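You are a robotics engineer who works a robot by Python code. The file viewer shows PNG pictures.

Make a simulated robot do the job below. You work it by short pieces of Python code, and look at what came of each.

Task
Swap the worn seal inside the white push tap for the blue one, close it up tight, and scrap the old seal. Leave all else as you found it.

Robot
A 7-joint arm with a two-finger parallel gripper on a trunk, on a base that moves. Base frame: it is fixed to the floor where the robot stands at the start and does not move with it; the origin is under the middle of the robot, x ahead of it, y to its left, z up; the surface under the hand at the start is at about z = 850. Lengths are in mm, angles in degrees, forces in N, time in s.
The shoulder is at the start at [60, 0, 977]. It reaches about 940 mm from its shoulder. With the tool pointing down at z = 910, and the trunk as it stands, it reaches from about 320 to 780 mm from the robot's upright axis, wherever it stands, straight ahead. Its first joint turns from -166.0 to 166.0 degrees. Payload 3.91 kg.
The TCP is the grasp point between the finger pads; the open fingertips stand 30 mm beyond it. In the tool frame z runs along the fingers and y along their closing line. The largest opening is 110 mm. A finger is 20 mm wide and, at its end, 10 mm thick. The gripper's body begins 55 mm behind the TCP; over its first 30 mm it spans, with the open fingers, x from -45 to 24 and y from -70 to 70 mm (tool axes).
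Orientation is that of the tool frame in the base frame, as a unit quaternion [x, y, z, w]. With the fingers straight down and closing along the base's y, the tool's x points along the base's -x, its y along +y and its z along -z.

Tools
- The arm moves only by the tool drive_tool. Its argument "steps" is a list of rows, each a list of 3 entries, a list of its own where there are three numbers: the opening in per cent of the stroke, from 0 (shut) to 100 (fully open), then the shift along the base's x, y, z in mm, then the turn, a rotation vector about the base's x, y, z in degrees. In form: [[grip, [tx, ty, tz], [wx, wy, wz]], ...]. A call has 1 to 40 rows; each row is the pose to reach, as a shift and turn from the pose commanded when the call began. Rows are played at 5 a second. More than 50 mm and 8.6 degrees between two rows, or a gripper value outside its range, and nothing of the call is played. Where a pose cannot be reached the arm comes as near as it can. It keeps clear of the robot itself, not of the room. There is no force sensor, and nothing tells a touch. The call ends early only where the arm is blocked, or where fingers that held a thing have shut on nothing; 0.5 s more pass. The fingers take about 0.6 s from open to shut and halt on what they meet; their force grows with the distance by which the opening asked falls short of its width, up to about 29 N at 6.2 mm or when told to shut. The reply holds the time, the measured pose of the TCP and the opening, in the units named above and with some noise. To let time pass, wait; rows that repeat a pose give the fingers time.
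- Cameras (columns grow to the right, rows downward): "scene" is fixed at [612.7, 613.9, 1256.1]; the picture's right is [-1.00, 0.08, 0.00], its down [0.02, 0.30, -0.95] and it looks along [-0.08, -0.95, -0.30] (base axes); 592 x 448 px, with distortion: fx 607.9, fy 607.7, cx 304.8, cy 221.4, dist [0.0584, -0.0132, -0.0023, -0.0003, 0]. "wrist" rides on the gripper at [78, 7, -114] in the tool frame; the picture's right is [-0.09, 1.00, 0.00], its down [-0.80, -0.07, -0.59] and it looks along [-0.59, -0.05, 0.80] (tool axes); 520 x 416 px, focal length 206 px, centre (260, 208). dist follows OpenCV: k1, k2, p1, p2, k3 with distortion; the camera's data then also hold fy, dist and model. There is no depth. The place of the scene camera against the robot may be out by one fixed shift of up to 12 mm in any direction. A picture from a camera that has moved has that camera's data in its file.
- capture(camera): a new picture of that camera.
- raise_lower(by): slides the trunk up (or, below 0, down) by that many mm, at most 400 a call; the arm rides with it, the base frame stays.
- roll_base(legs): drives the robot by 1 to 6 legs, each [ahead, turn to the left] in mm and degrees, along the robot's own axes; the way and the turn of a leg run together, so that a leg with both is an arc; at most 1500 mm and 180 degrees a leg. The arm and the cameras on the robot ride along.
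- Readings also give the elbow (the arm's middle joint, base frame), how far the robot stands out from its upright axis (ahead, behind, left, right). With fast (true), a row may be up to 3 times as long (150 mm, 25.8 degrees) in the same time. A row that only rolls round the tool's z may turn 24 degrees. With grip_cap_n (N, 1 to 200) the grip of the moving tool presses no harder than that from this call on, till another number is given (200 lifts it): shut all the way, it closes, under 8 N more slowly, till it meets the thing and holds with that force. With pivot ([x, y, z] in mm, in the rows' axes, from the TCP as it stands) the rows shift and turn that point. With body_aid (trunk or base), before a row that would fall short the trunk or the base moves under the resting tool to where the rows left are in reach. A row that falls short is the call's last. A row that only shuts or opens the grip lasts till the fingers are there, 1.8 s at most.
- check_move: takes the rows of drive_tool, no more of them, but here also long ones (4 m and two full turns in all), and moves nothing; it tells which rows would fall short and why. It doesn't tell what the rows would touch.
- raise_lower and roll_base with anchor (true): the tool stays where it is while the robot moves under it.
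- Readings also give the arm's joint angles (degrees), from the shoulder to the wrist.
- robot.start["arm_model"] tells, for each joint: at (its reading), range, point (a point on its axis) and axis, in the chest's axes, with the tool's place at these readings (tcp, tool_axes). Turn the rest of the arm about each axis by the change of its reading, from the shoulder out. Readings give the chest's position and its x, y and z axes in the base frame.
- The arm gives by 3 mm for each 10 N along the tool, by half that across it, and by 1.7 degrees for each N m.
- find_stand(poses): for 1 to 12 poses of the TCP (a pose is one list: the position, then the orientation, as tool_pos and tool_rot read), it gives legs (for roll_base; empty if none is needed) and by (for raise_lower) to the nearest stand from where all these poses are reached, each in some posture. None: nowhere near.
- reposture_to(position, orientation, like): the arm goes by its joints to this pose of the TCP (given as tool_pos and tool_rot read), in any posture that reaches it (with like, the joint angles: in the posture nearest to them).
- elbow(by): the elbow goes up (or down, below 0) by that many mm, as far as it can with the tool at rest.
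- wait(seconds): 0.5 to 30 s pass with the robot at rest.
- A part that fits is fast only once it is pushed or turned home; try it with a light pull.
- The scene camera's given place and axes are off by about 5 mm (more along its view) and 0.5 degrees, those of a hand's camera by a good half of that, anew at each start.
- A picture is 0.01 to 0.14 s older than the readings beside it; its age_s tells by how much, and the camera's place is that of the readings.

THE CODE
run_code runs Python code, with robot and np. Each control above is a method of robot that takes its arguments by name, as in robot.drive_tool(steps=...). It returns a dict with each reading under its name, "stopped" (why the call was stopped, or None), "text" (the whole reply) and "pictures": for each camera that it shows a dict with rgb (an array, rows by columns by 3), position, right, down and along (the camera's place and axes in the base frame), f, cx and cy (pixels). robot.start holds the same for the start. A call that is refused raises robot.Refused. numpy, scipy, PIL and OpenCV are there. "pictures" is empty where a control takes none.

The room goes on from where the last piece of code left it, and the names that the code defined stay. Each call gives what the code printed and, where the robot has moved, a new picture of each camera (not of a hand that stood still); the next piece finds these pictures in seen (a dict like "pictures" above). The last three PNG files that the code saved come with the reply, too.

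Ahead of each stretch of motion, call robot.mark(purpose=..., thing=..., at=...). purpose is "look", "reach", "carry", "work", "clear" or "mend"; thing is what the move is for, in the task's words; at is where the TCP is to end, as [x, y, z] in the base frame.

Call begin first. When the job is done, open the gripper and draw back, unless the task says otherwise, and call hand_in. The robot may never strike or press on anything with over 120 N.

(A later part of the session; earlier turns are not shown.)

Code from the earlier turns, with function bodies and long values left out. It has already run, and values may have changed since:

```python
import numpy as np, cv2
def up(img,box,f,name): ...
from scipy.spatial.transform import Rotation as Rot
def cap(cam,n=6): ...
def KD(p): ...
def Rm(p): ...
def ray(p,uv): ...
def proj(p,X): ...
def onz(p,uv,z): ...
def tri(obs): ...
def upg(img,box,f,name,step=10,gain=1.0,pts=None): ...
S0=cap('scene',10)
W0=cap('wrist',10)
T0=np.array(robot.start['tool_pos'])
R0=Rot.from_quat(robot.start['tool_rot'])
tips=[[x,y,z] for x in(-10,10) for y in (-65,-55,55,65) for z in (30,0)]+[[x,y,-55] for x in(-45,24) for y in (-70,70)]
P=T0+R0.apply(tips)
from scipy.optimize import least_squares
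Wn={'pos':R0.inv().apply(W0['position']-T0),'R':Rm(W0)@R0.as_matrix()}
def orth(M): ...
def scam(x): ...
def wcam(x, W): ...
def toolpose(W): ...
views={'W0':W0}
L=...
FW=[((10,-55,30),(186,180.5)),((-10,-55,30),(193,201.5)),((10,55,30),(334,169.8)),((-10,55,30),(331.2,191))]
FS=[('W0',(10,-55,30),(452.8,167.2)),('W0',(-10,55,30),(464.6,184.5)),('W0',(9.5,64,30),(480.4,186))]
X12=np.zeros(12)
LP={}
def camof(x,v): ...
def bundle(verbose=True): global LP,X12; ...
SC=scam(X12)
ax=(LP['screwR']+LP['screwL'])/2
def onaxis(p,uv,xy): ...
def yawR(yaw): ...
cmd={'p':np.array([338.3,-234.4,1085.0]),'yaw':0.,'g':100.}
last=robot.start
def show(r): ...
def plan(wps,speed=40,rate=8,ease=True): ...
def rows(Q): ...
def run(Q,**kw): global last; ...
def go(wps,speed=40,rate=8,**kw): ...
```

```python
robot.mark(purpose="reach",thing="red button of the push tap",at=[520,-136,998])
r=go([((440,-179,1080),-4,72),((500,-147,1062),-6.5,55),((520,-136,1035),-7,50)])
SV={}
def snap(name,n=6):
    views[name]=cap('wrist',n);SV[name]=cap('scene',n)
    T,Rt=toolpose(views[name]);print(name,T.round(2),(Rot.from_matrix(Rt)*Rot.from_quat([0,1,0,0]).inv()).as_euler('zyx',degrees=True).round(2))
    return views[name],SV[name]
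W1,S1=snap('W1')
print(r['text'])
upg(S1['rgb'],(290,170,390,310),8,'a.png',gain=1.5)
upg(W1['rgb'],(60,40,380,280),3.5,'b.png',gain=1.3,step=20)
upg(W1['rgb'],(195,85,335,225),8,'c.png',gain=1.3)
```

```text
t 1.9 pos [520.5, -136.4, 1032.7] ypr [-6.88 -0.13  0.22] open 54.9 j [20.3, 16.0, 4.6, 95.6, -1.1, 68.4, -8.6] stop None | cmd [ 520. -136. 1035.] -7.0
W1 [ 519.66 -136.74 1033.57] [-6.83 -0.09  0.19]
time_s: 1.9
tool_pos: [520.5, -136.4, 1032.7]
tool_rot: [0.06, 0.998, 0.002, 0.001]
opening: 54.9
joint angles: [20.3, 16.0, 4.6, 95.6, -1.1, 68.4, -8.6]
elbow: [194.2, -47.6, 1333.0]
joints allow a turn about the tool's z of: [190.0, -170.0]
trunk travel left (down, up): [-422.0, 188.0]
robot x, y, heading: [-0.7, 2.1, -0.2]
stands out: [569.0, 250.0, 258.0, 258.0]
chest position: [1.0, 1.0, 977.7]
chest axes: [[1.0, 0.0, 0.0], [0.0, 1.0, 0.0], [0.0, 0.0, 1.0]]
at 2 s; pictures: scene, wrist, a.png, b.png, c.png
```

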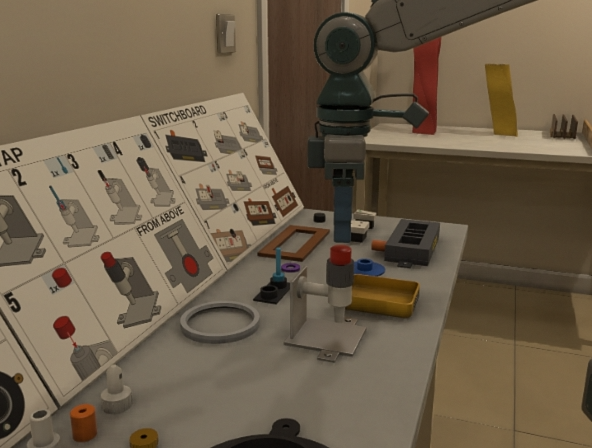

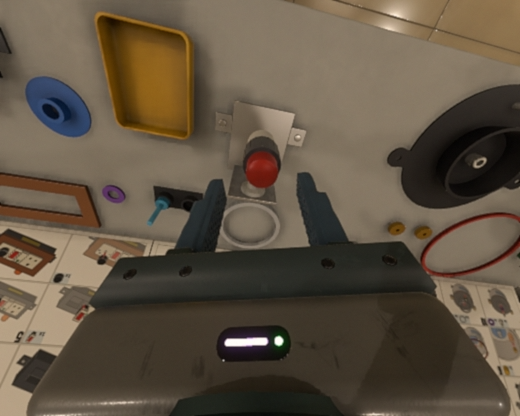

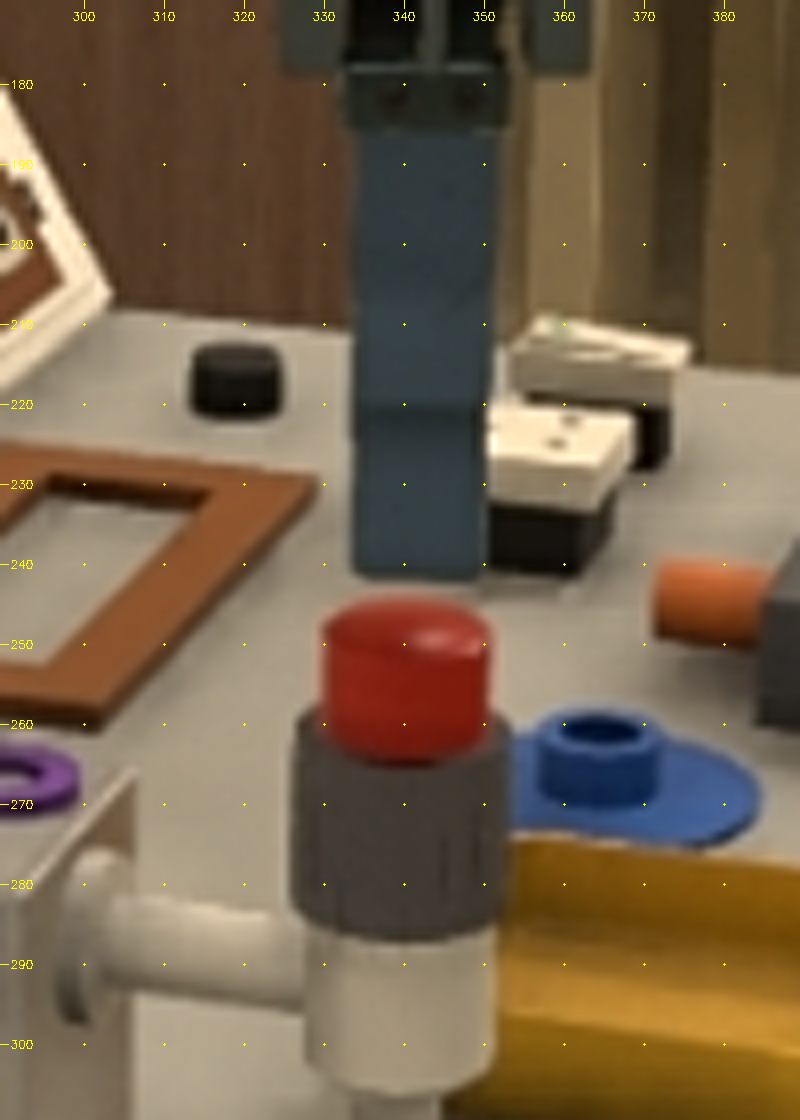

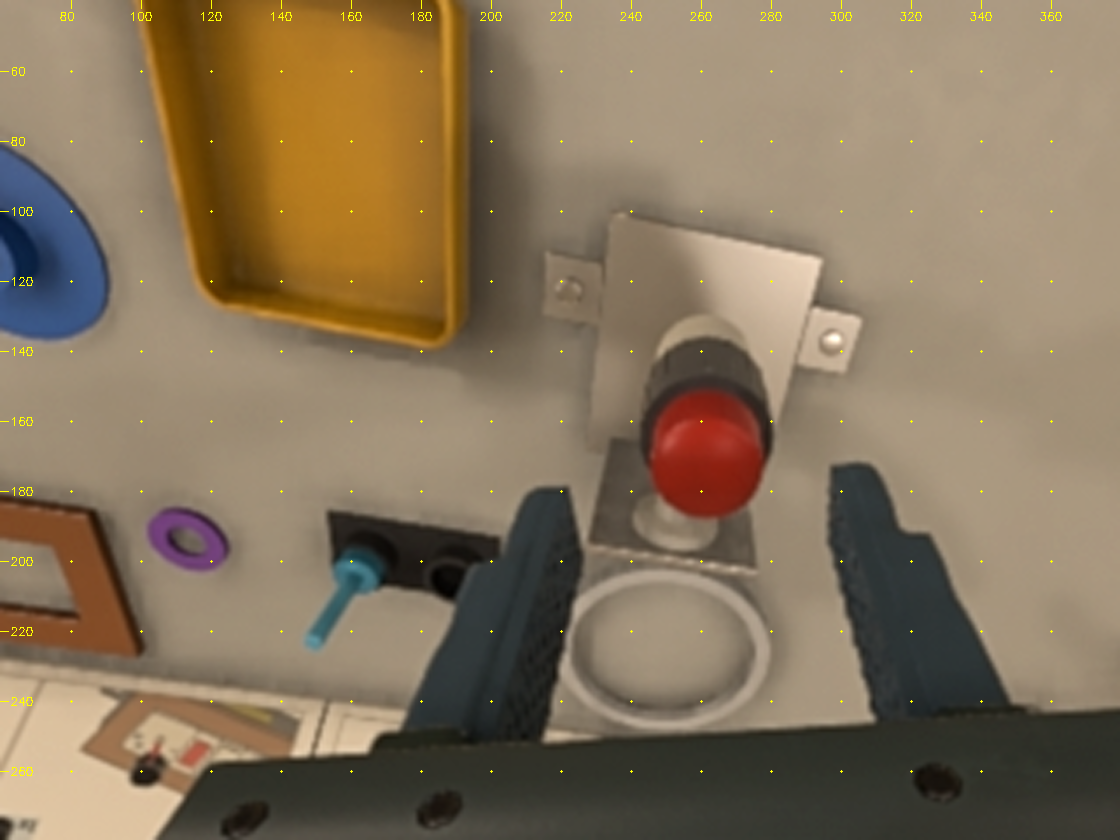

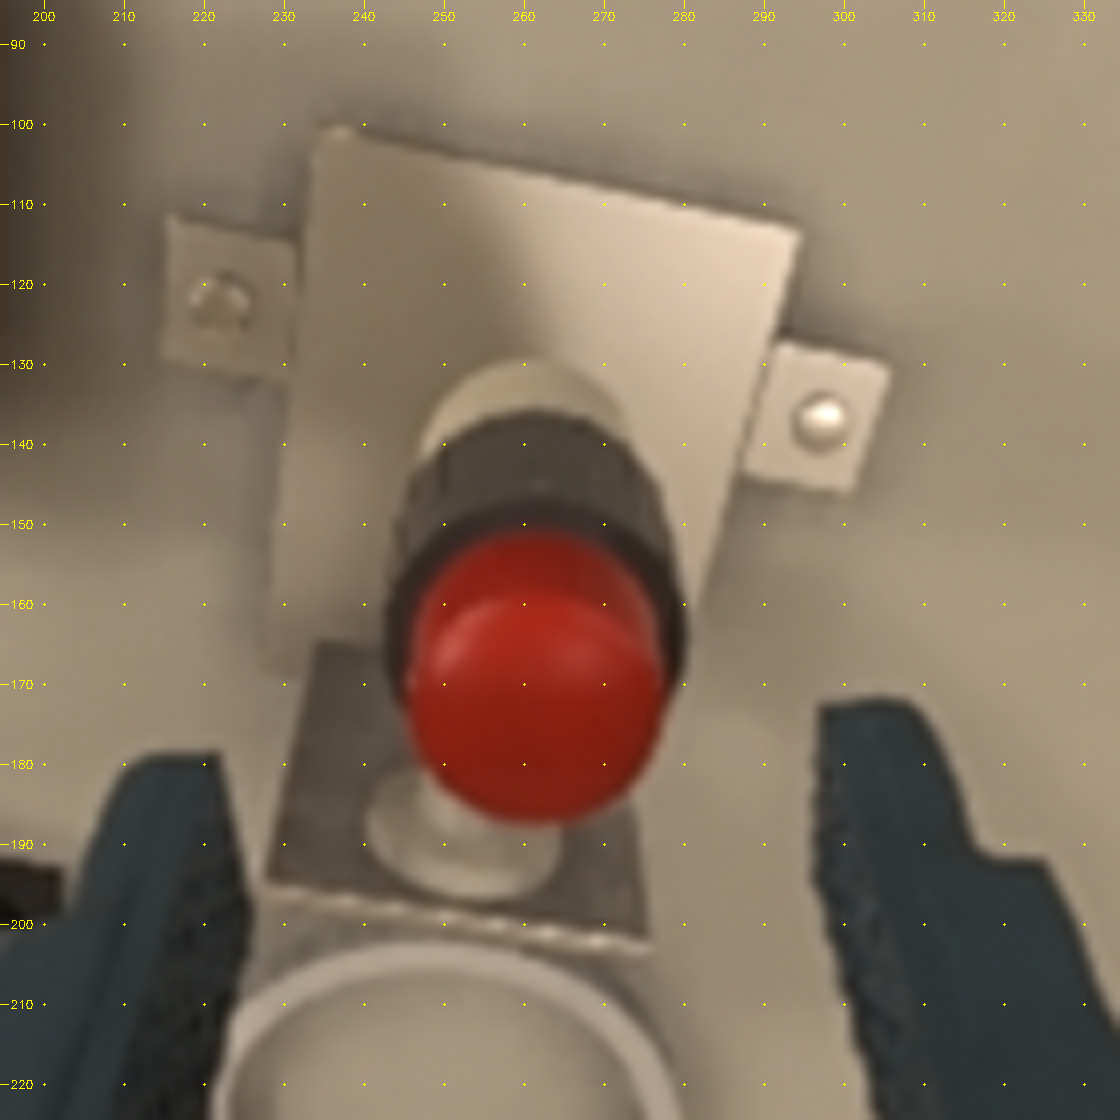

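```python
print(W1['position'],r['pictures'].keys(),[r['pictures'][k]['position'] for k in r['pictures']], seen['wrist']['position'])
a=robot.capture(camera='wrist');print(a['pictures']['wrist']['position'],a['taken'])
upg(W1['rgb'],(70,165,210,240),8,'a.png',gain=1.6)
upg(W1['rgb'],(360,130,520,340),5,'b.png',gain=1.4,step=20)
upg(S1['rgb'],(0,340,340,448),3.5,'c.png',gain=1.4,step=20)
```

```text
[ 443.  -120.6 1146.3] dict_keys([]) [] [ 443.  -120.6 1146.3]
[ 443.  -120.6 1146.3]
at 2 s; pictures: a.png, b.png, c.png
```

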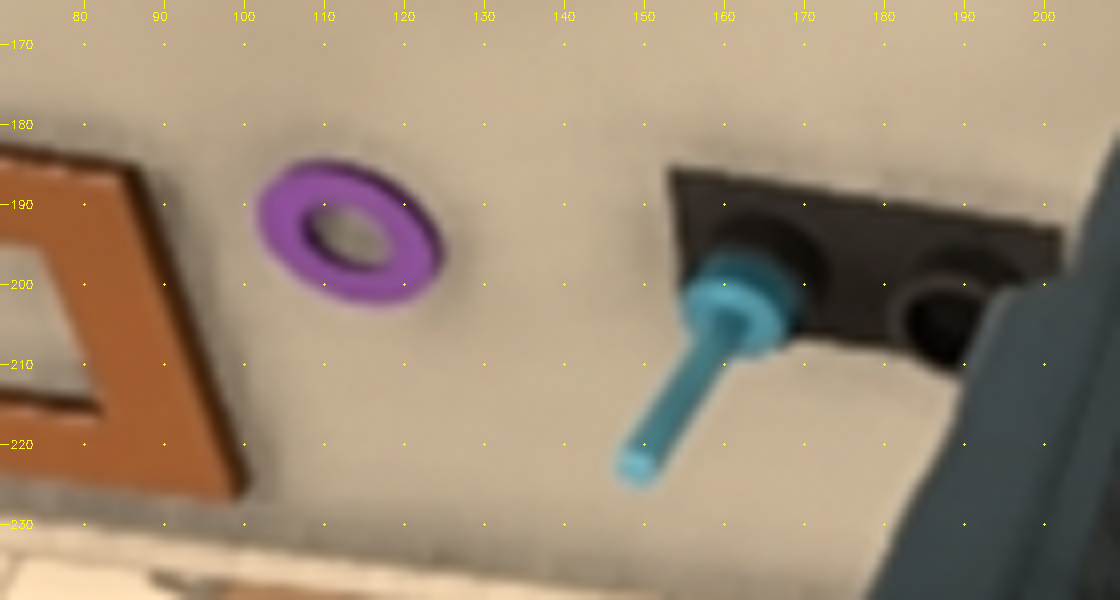

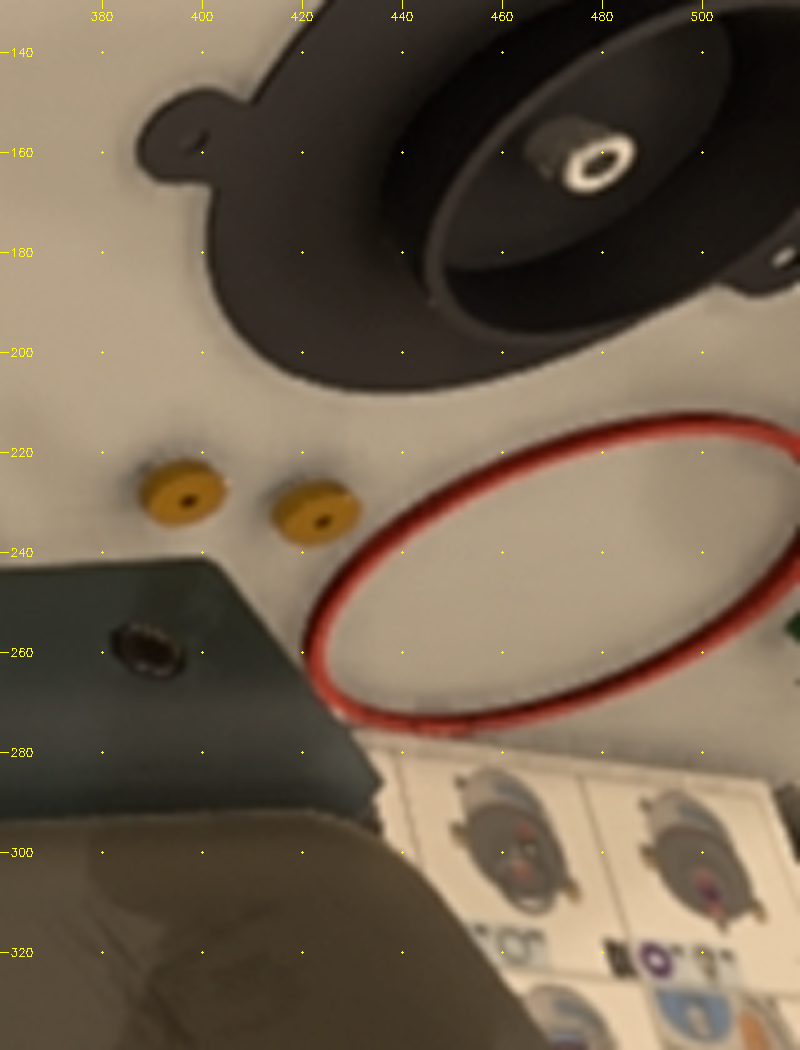

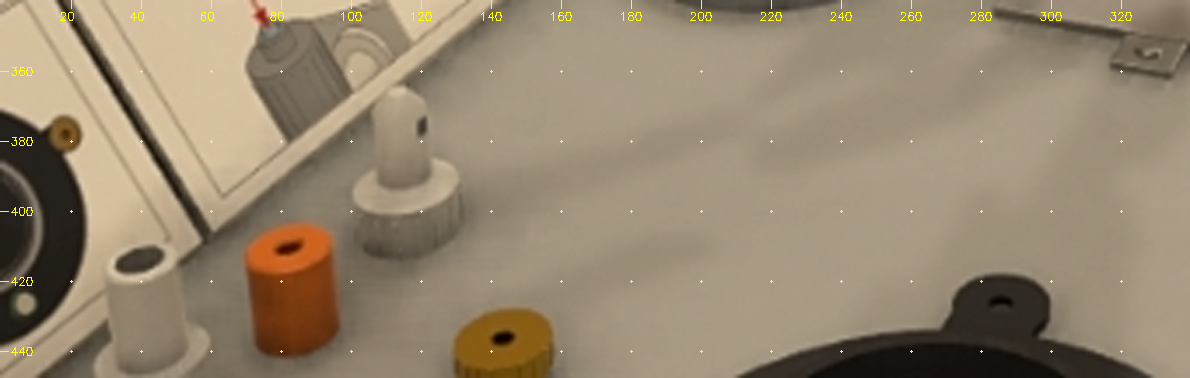

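```python
Wn['pos']=np.array([78.2,7.1,-113.6])
L['screwR']['W1']=(221.8,122.5);L['screwL']['W1']=(297,137.3);L['plateFR']['W1']=(234.3,100.3)
L['holderFL']['W1']=(202.3,193.3);L['purple']['W1']=(112.8,194.0)
L['plateFL']={'S':(352.3,353.6),'W1':(294.7,113.2)}
L['stemtop']={'S':(278,248),'W1':(149,222.8)}
L['sealtop']={'S':(278.1,274),'W1':(161.3,204),'W0':(234.5,245.8)}
L['btn']={'S':(340.4,248.3),'W1':(261.5,172.8)}
L['nut']={'S':(143.4,436.2),'W1':(397.3,229.7)}
L['ear']={'S':(285.6,425.8),'W1':(398.5,157.6)}
L['hub']={'W0':(448,240.2),'W1':(479.3,162)}
L['wallL']={'S':(290.5,281.5),'W1':(275.6,202.7)}
L['wallR']={'S':(305.5,265.8),'W1':(227.6,195.2)}
L['frameC']={'S':(257,252.5),'W1':(98.7,227.2)}
L['frameD']={'S':(302,258),'W1':(84.7,186.5)}
L['holderFR']={'W0':(229.8,231.8),'W1':(153,185.3)}
FW+=[((10,-27.5,30),(222,178.4)),((-10,-27.5,30),(226,198.7)),((10,27.5,30),(296.8,172.5)),((-10,27.5,30),(296,193.5))]
FS+=[('W1',(0,36.5,30),(341.6,241.8))]
bundle();SC=scam(X12)
```

```text
screwR [ 500.2 -183.4  853.7] [[-0.0, -0.0], [-0.4, 0.4], [0.2, -0.3]]
screwL [540.5 -87.9 853.4] [[-0.0, 0.1], [0.1, 0.4], [-0.2, -0.2]]
plateFR [ 478.  -160.1  853.6] [[-0.4, -0.1], [0.1, -0.1], [-0.1, -0.2]]
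holderFL [ 601.5 -251.4  851.8] [[0.0, 0.1], [0.1, 0.1], [-0.1, -0.0]]
purple [ 571.5 -395.9  853.6] [[0.1, 0.1], [-0.0, 0.1], [-0.0, 0.1]]
sbscrew [ 365.6 -398.   854.5] [[0.0, 0.0], [-0.0, 0.0]]
sbA [ 325.1 -392.8  881.9] [[0.0, 0.0], [-0.0, 0.0]]
sbB [ 397.9 -426.1  878.7] [[-0.2, -0.1], [0.1, -0.2]]
sbC [ 260.2 -547.1  882.5] [[0.1, 0.0], [-0.0, 0.0]]
sbD [ 331.9 -578.6  881.5] [[-0.2, -0.2], [0.1, -0.2]]
frame [ 478.8 -591.2  857.1] [[-0.0, -0.0], [0.0, -0.0]]
h1 [ 442.9 -557.   881.1] [[0.0, 0.0], [-0.0, 0.0]]
h2 [ 426.  -539.7  881.8] [[-0.1, -0.1], [0.0, -0.1]]
h3 [ 419.  -555.5  882.1] [[0.1, 0.1], [-0.0, 0.1]]
plateFL [508.6 -87.5 853.7] [[-0.3, -0.1], [0.0, -0.3]]
stemtop [ 596.  -314.1  917.9] [[0.0, 0.0], [-0.0, 0.0]]
sealtop [ 595.8 -313.9  872.5] [[0.1, 0.2], [-0.1, 0.1], [0.1, 0.2]]
btn [ 520.3 -135.2  981. ] [[0.4, 0.2], [-0.0, 0.3]]
nut [744.1  75.2 862.7] [[-0.1, -0.1], [0.0, -0.2]]
ear [601.4  56.4 853.6] [[-0.1, -0.0], [0.0, -0.1]]
hub [625.4 163.5 866.4] [[0.1, 0.0], [-0.0, -0.0]]
wallL [ 585.6 -130.6  937.4] [[0.4, 0.3], [-0.1, 0.5]]
wallR [ 562.1 -184.1  938.1] [[0.1, 0.1], [-0.0, 0.1]]
frameC [ 630.2 -465.3  854.8] [[-0.1, -0.1], [0.0, -0.2]]
frameD [ 548.3 -428.5  855.9] [[0.1, 0.1], [-0.0, 0.1]]
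holderFR [ 570.  -322.6  852.9] [[-0.0, 0.0], [0.0, -0.0]]
FW [ 1.3 -0.4]
FW [1.5 0. ]
FW [-0.9 -1.1]
FW [-1.2  0.6]
FW [ 0.8 -1. ]
FW [1.5 0.4]
FW [-1.1 -0.9]
FW [-0.7  0.7]
FS W0 [ 0.5 -0.4]
FS W0 [-0.7 -0.1]
FS W0 [ 0.  -0.2]
FS W1 [ 0.1 -0.2]
[15.   -8.81 -3.04 -0.04  0.57  0.28 -0.33 -5.66  1.21  0.23 -0.06  0.07] [2.25 2.26 2.91 0.21 0.15 0.13 0.6  0.56 0.72 0.16 0.16 0.16 0.62 0.85
 1.03]
at 2 s; pictures: none, as the robot has not moved
```

```python
r=go([((520.3,-135.2,999.5),None,38)],speed=16)
W2,S2=snap('W2')
upg(S2['rgb'],(290,200,390,310),8,'a.png',gain=1.5)
upg(W2['rgb'],(195,105,335,245),8,'c.png',gain=1.3)
```

```text
t 3.3 pos [522.1, -135.4, 998.7] ypr [-6.88 -0.13  0.22] open 41.0 j [20.1, 17.8, 4.5, 99.0, -1.3, 63.3, -8.3] stop None | cmd [ 520.3 -135.2  999.5] -7.0
W2 [ 521.3  -135.66  998.17] [-6.81  0.    0.09]
at 3 s; pictures: scene, wrist, a.png, c.png
```

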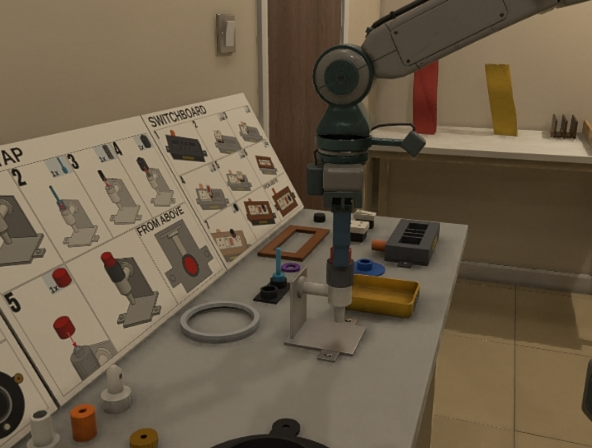

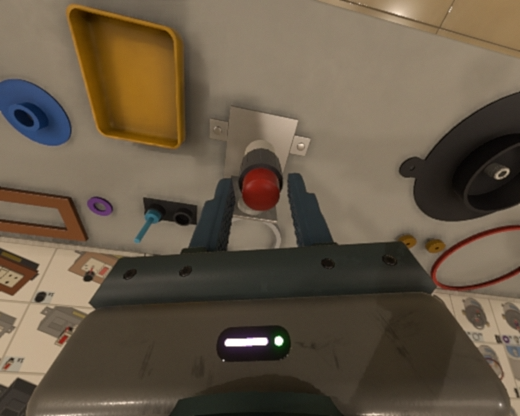

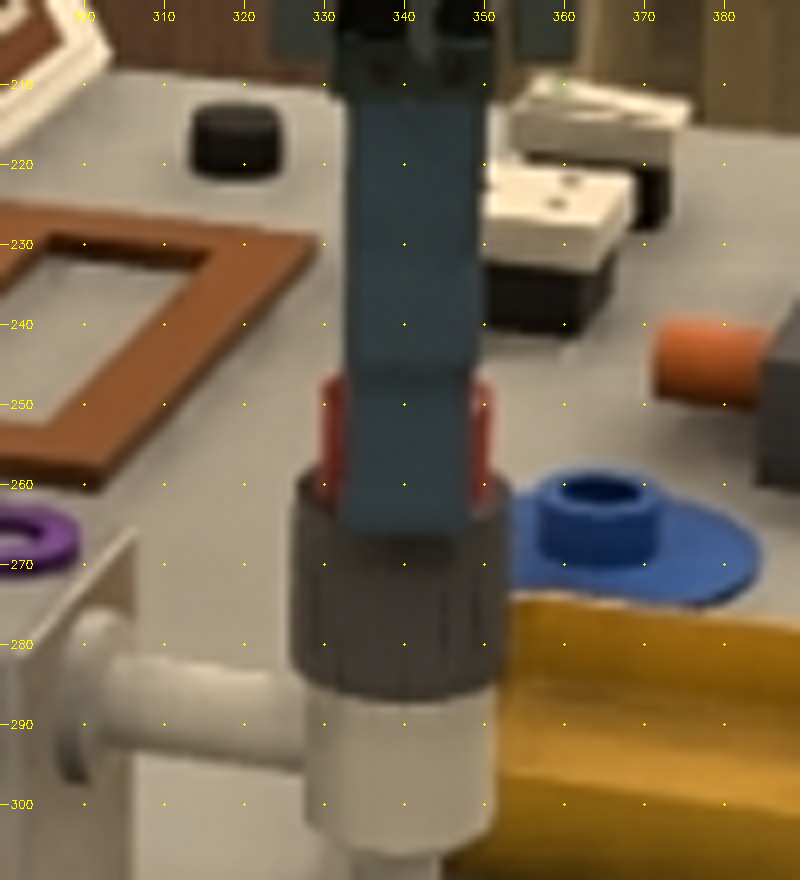

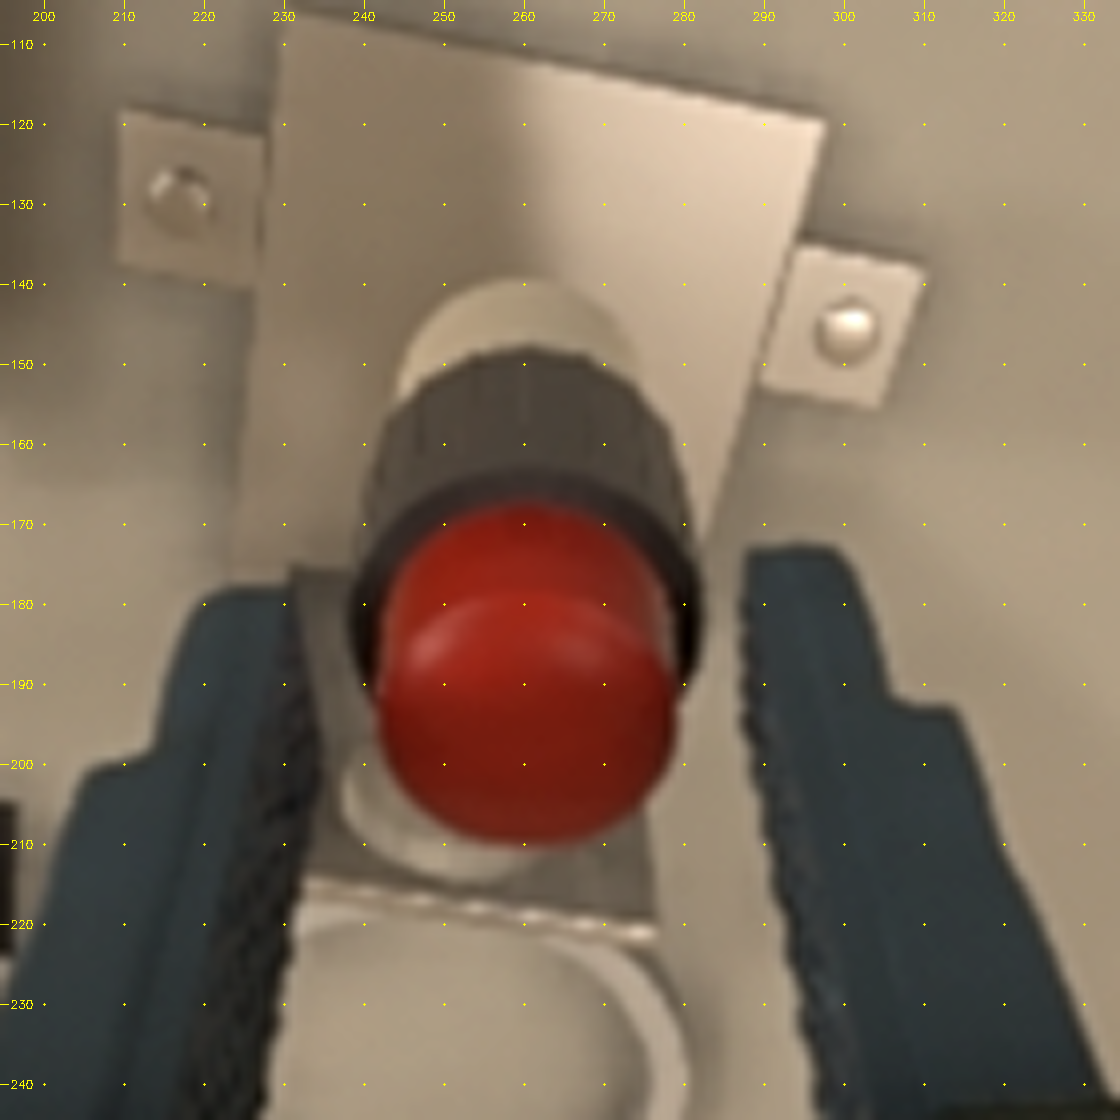

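```python
robot.mark(purpose="work",thing="red button of the push tap",at=[520,-135,1028])
r=go([(None,None,0)])
W3,S3=snap('W3')
if 22<r['opening']<31:
    r=go([((520.3,-135.2,1029.5),None,0)],speed=5)
    W4,S4=snap('W4')
    upg(S4['rgb'],(290,200,390,310),8,'a.png',gain=1.5)
    upg(W4['rgb'],(195,105,335,245),8,'c.png',gain=1.3)
```

```text
t 3.9 pos [522.0, -135.0, 998.8] ypr [-6.88 -0.13  0.22] open 26.6 j [20.0, 17.8, 4.5, 99.0, -1.3, 63.3, -8.3] stop None | cmd [ 520.3 -135.2  999.5] -7.0
W3 [ 521.28 -135.31  998.26] [-6.81  0.01  0.06]
t 5.6 pos [520.5, -134.0, 1028.3] ypr [-6.88 -0.13  0.22] open 26.5 j [20.0, 16.2, 4.4, 96.0, -1.1, 67.8, -8.5] stop None | cmd [ 520.3 -135.2 1029.5] -7.0
W4 [ 520.41 -136.22 1028.17] [-6.84 -0.    0.13]
at 6 s; pictures: scene, wrist, a.png, c.png
```

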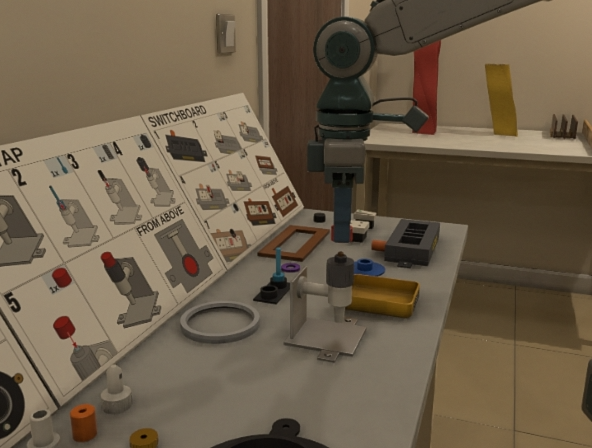

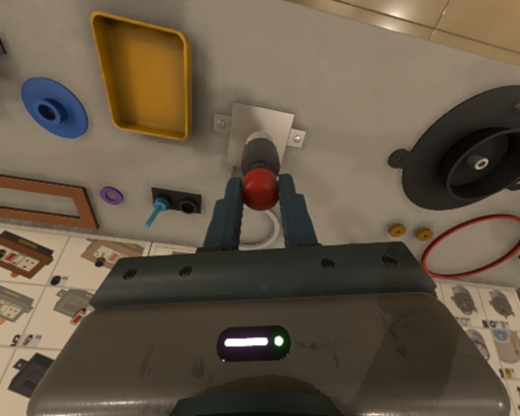

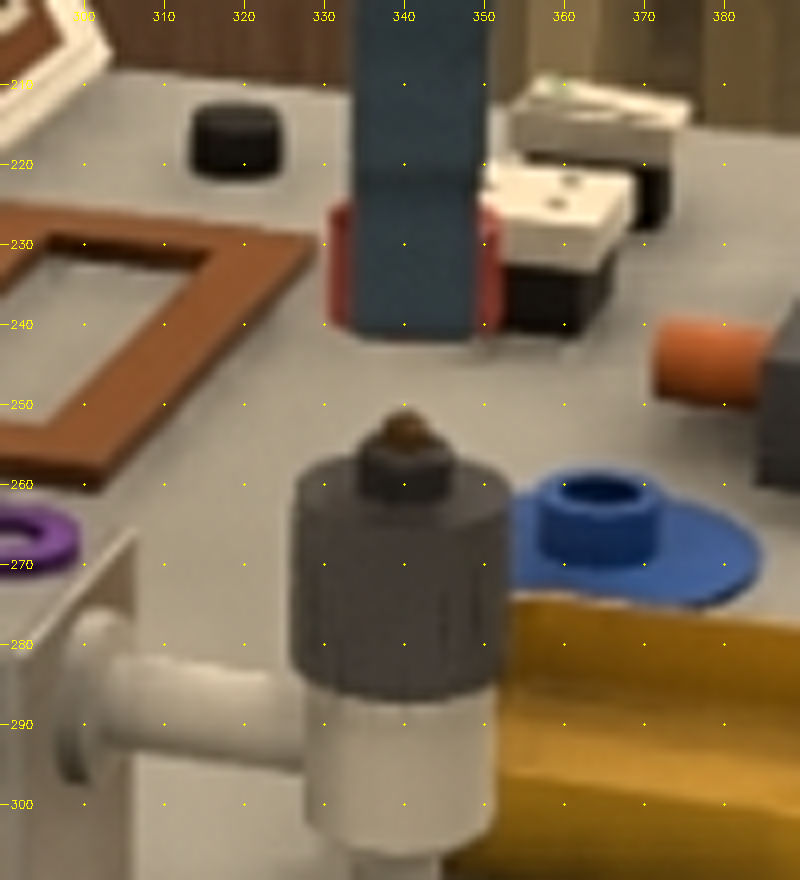

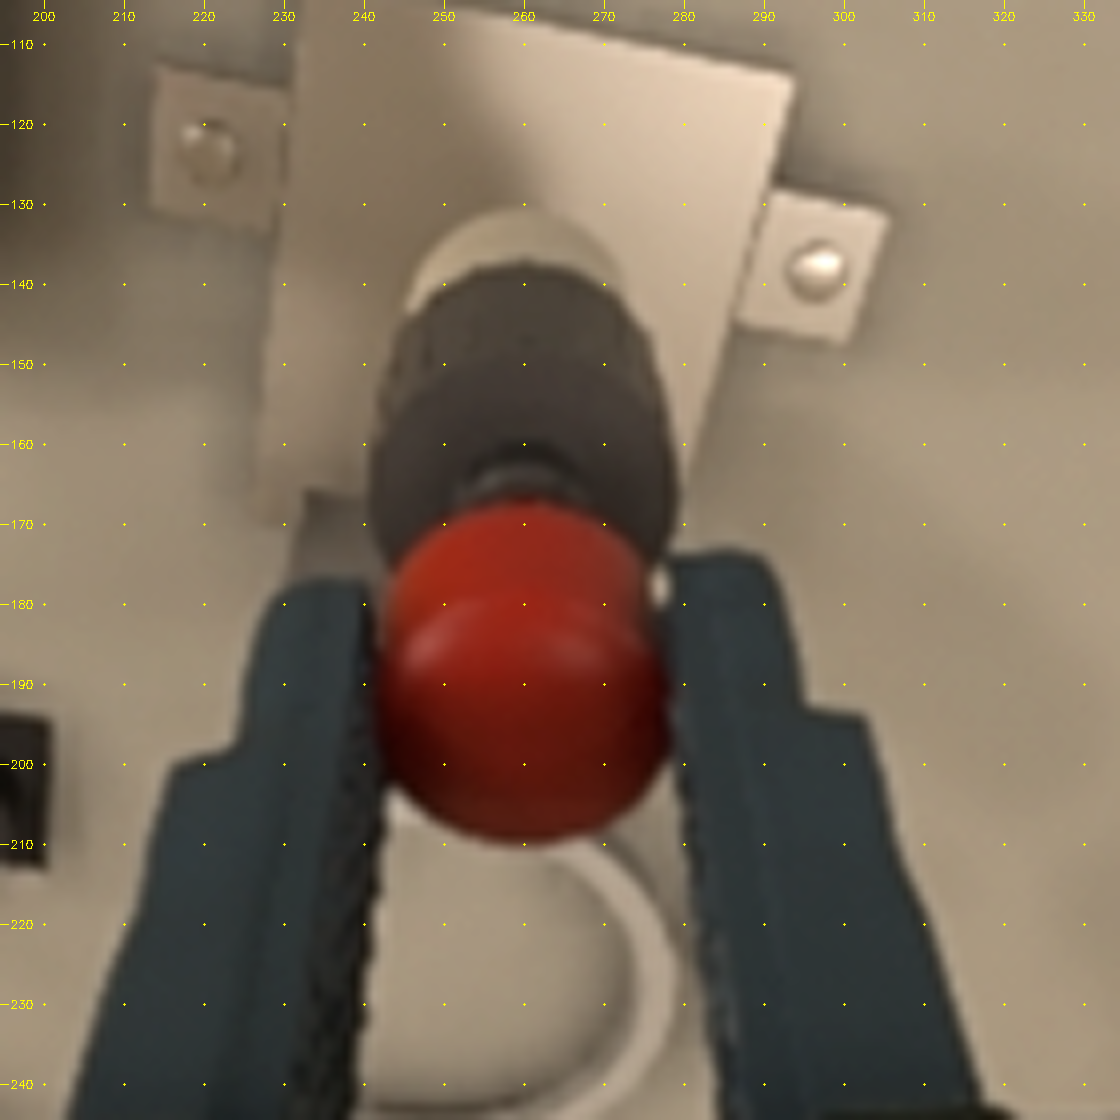

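```python
def flow(wps,vmax=40,v0=12,v1=5,acc=12,rate=8.4,rnd=25):
    """rounded path through the waypoints with a gentle start and end (speeds in mm per row)"""
    P=[np.r_[cmd['p'],cmd['yaw'],cmd['g']]]
    for p,y,g in wps:
        q=P[-1].copy()
        if p is not None:q[:3]=p
        if y is not None:q[3]=y
        if g is not None:q[4]=g
        P.append(q)
    D=[P[0]]
    for i in range(1,len(P)-1):
        a,b,c=P[i-1],P[i],P[i+1]
        la,lc=np.linalg.norm((a-b)[:3]),np.linalg.norm((c-b)[:3])
        A=b+(a-b)*min(.5,rnd/la);C=b+(c-b)*min(.5,rnd/lc)
        for t in np.linspace(0,1,12): D.append((1-t)**2*A+2*t*(1-t)*b+t*t*C)
    D.append(P[-1]);D=np.array(D)
    s=np.r_[0,np.cumsum(np.linalg.norm(np.diff(D[:,:3],axis=0),axis=1)+1e-9)]
    u=np.linspace(0,s[-1],600);E=np.array([np.interp(u,s,D[:,i]) for i in range(5)]).T
    m=(u[1:]+u[:-1])/2
    v=np.minimum(vmax,np.minimum(np.sqrt(v0**2+2*acc*m),np.sqrt(v1**2+2*acc*.5*(s[-1]-m))))
    dt=np.maximum(np.diff(u)/v,abs(np.diff(E[:,3]))/rate);t=np.r_[0,np.cumsum(dt)]
    n=int(np.ceil(t[-1]));tt=np.arange(1,n+1)/n*t[-1]
    return np.array([np.interp(tt,t,E[:,i]) for i in range(5)]).T
BTN=np.array([531,-9.])
Q=flow([((527,-60,1020),-35,0),((531,-9,940),-85,0),((531,-9,887),-97,0)],v1=1)
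print(Q.round(1))
robot.mark(purpose="carry",thing="red button of the push tap",at=[531,-9,883])
r=run(Q)
W5,S5=snap('W5')
upg(S5['rgb'],(280,320,400,430),8,'a.png',gain=1.5,pts=proj(SC,[[531+14*np.cos(a),-9+14*np.sin(a),850] for a in np.linspace(0,6.28,24)]))
upg(W5['rgb'],(195,105,335,245),8,'c.png',gain=1.3)
```

```text
[[ 521.8 -118.6 1027.4  -13.2    0. ]
 [ 523.7  -97.2 1024.7  -21.2    0. ]
 [ 525.5  -76.5 1021.5  -29.1    0. ]
 [ 526.9  -61.  1014.3  -37.1    0. ]
 [ 527.8  -50.  1003.7  -45.1    0. ]
 [ 528.4  -41.6  991.1  -53.     0. ]
 [ 529.1  -33.5  978.4  -61.     0. ]
 [ 529.7  -25.3  965.6  -69.     0. ]
 [ 530.3  -17.4  952.1  -77.     0. ]
 [ 530.8  -11.2  934.3  -84.9    0. ]
 [ 531.    -9.   914.5  -90.8    0. ]
 [ 531.    -9.   899.9  -94.1    0. ]
 [ 531.    -9.   890.8  -96.1    0. ]
 [ 531.    -9.   887.   -97.     0. ]]
t 8.7 pos [530.9, -9.3, 885.0] ypr [-9.673e+01  1.600e-01  1.000e-02] open 26.5 j [-4.0, 24.8, -6.2, 109.2, 3.4, 46.3, 92.8] stop None | cmd [531.  -9. 887.] -97.0
W5 [530.52  -8.77 884.35] [-96.74   0.18  -0.22]
at 9 s; pictures: scene, wrist, a.png, c.png
```

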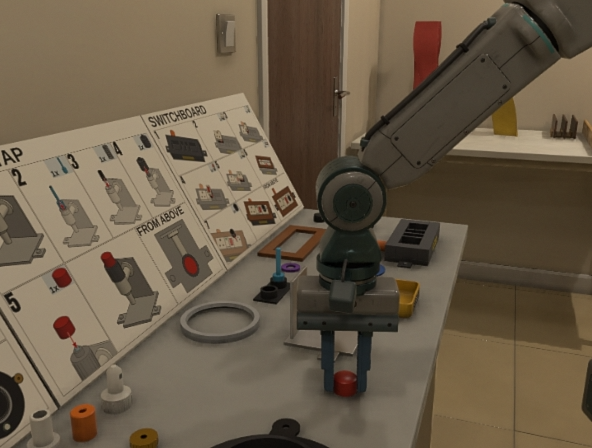

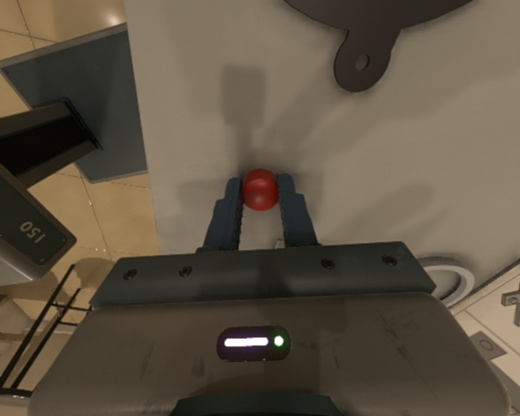

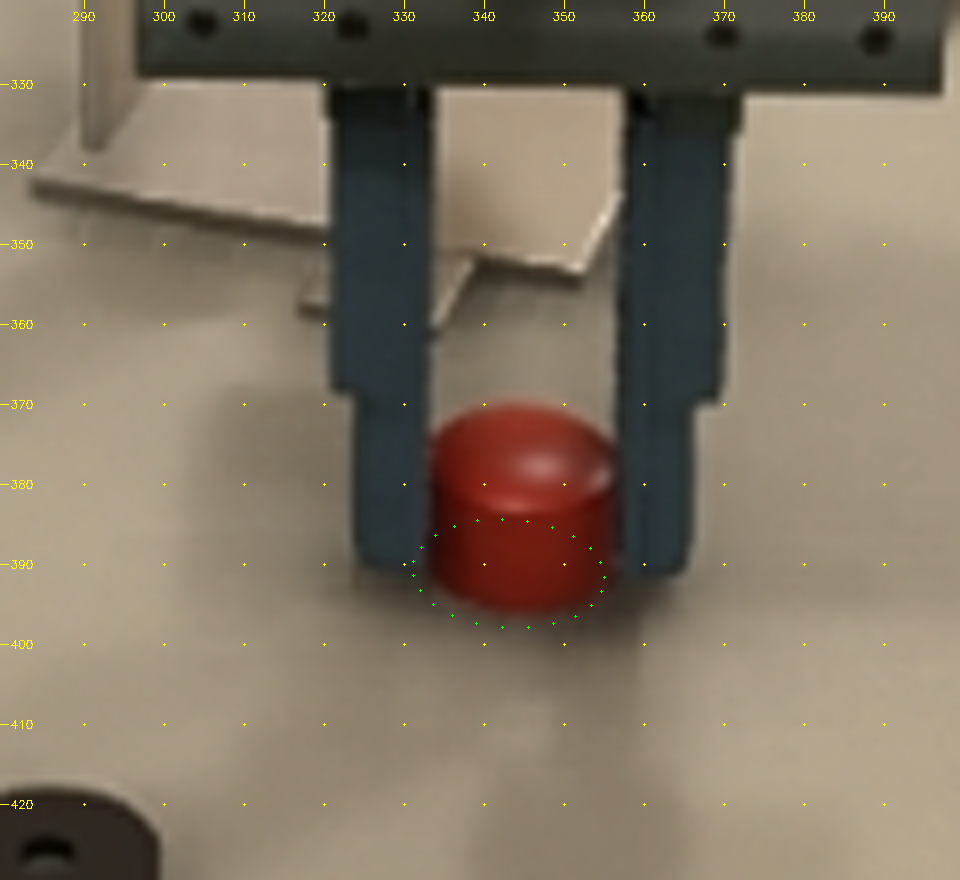

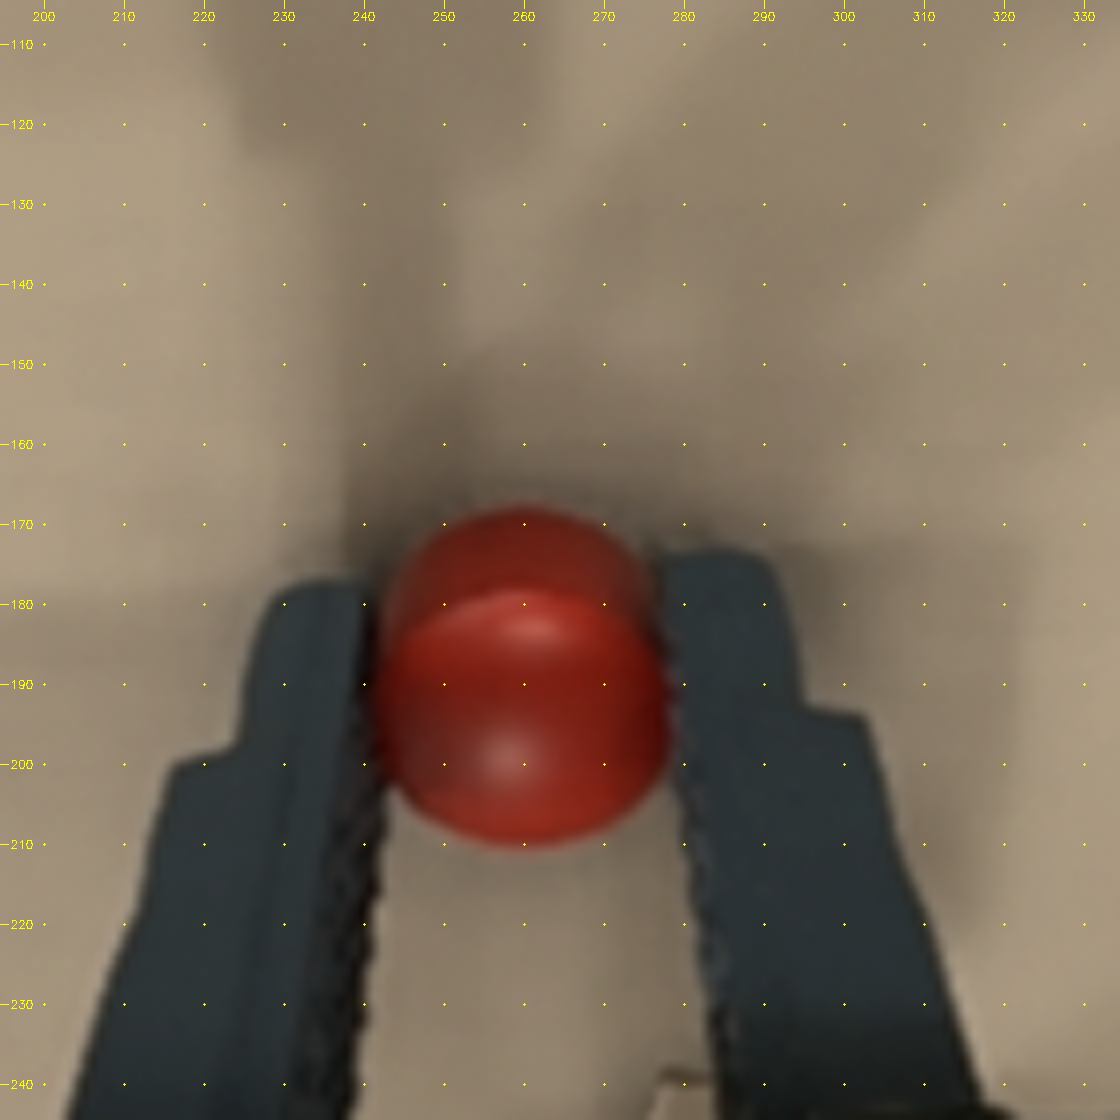

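```python
r=go([((531,-9,884.6),None,0)])
W6,S6=snap('W6')
robot.mark(purpose="clear",thing="red button of the push tap",at=[531,-9,884])
r=go([(None,None,42)])
W7,S7=snap('W7')
robot.mark(purpose="reach",thing="grey screw cap of the push tap",at=[520,-135,971])
Q=flow([((531,-9,950),-110,48),((528,-45,1030),-145,50),((520.3,-135.2,1028),-175,50),((520.3,-135.2,1010),-180,50)],rnd=30)
r=run(Q)
W8,S8=snap('W8')
upg(S8['rgb'],(290,200,390,310),8,'a.png',gain=1.5)
upg(np.hstack([W6['rgb'][140:240,210:310],W7['rgb'][140:240,210:310]]),(0,0,200,100),6,'b.png',gain=1.5)
upg(W8['rgb'],(195,105,335,245),8,'c.png',gain=1.5)
```

```text
t 9.2 pos [531.3, -9.6, 884.2] ypr [-9.665e+01  1.600e-01  1.000e-02] open 26.5 j [-4.0, 25.0, -6.2, 109.3, 3.5, 46.0, 92.7] stop None | cmd [531.   -9.  884.6] -97.0
W6 [530.69  -9.15 883.01] [-96.7    0.22  -0.11]
t 9.8 pos [531.2, -9.5, 884.2] ypr [-97.22   0.26  -0.23] open 46.6 j [-4.1, 25.0, -6.3, 109.3, 3.5, 46.0, 93.2] stop None | cmd [531.   -9.  884.6] -97.0
W7 [529.91  -8.38 882.51] [-97.17   0.2   -0.19]
t 12.6 pos [520.8, -134.0, 1008.8] ypr [-1.8e+02  0.0e+00  1.1e-01] open 53.7 j [-2.6, 18.2, -23.6, 98.3, 8.1, 65.1, 156.7] stop None | cmd [ 520.3 -135.2 1010. ] -180.0
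W8 [ 519.92 -134.59 1008.43] [-1.8e+02 -6.0e-02  1.1e-01]
at 13 s; pictures: scene, wrist, a.png, b.png, c.png
```

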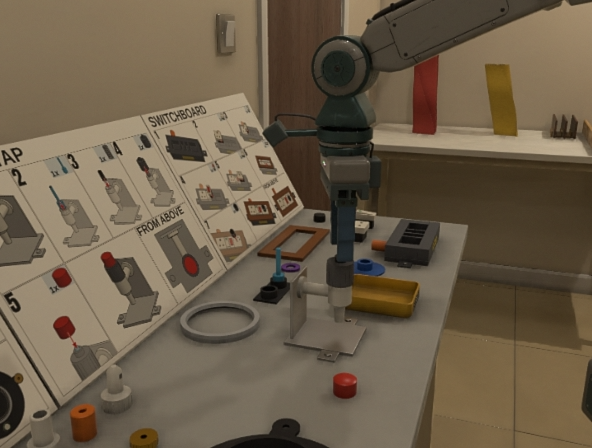

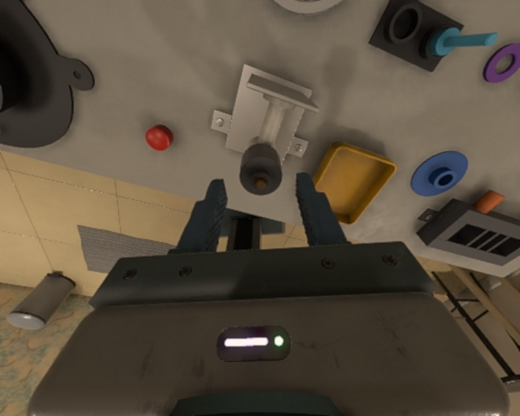

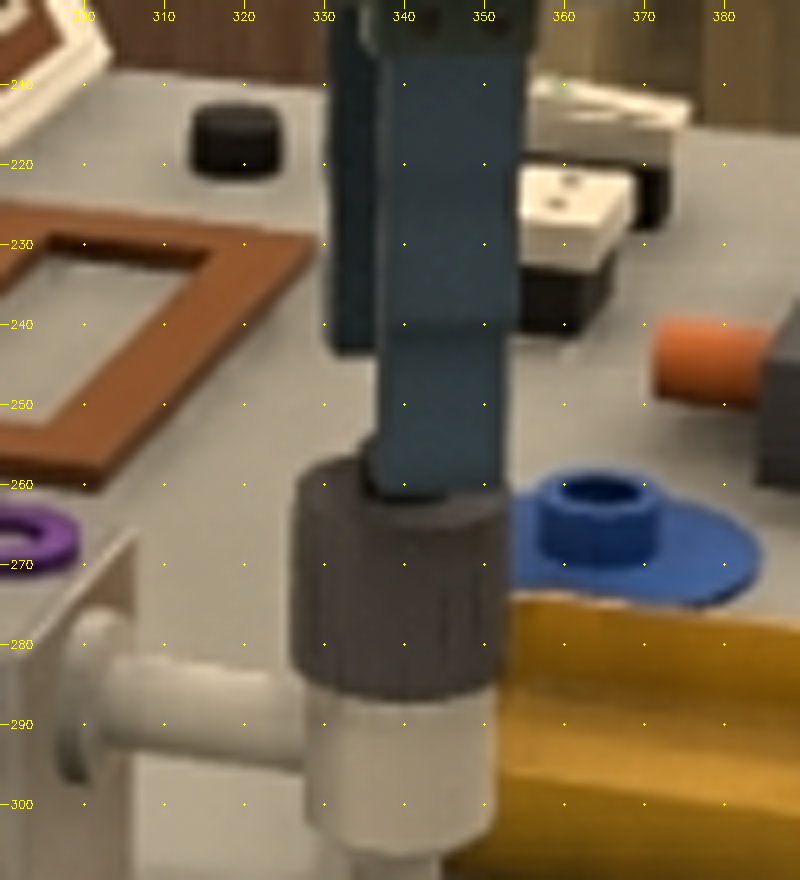

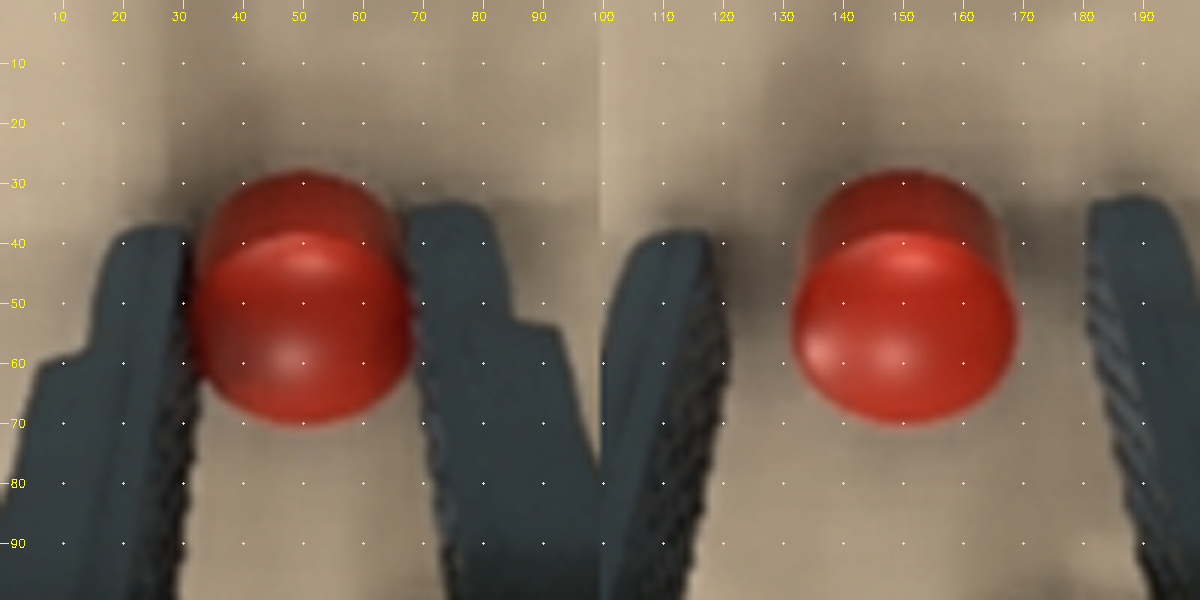

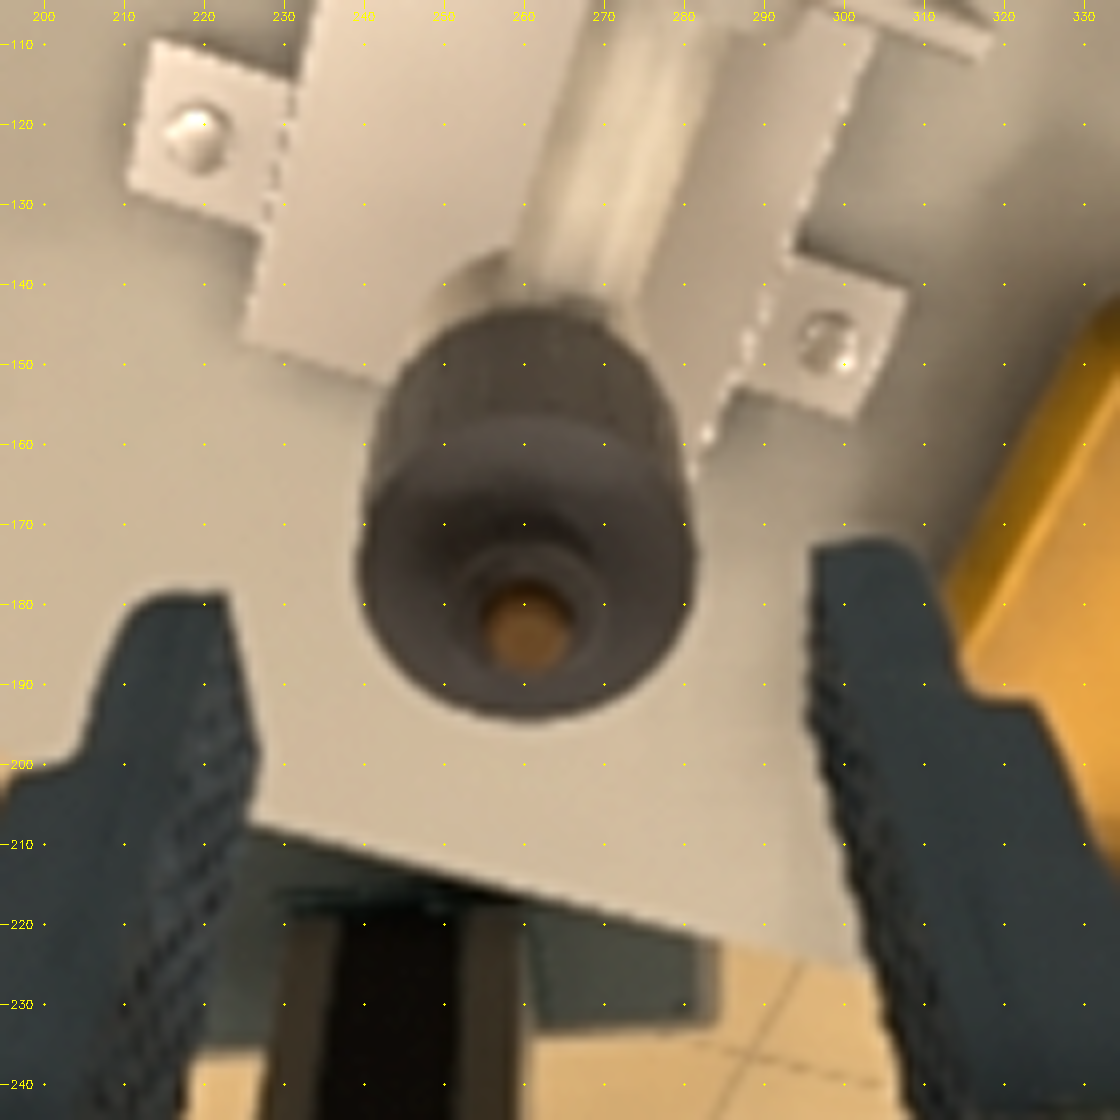

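```python
r=go([((520.8,-135.4,972),None,46)],speed=16)
W9,S9=snap('W9')
upg(S9['rgb'],(290,220,390,320),8,'a.png',gain=1.5)
upg(W8['rgb'],(360,0,520,100),7,'b.png',gain=1.9)
upg(W9['rgb'],(195,115,335,255),8,'c.png',gain=1.5)
```

```text
t 13.7 pos [521.0, -134.9, 969.8] ypr [-1.7989e+02 -1.1000e-01  1.1000e-01] open 50.6 j [-2.2, 20.5, -23.3, 101.8, 9.3, 59.6, 155.4] stop None | cmd [ 520.8 -135.4  972. ] -180.0
W9 [ 519.8  -135.84  969.65] [-1.7985e+02 -1.1000e-01 -1.0000e-02]
at 14 s; pictures: scene, wrist, a.png, b.png, c.png
```

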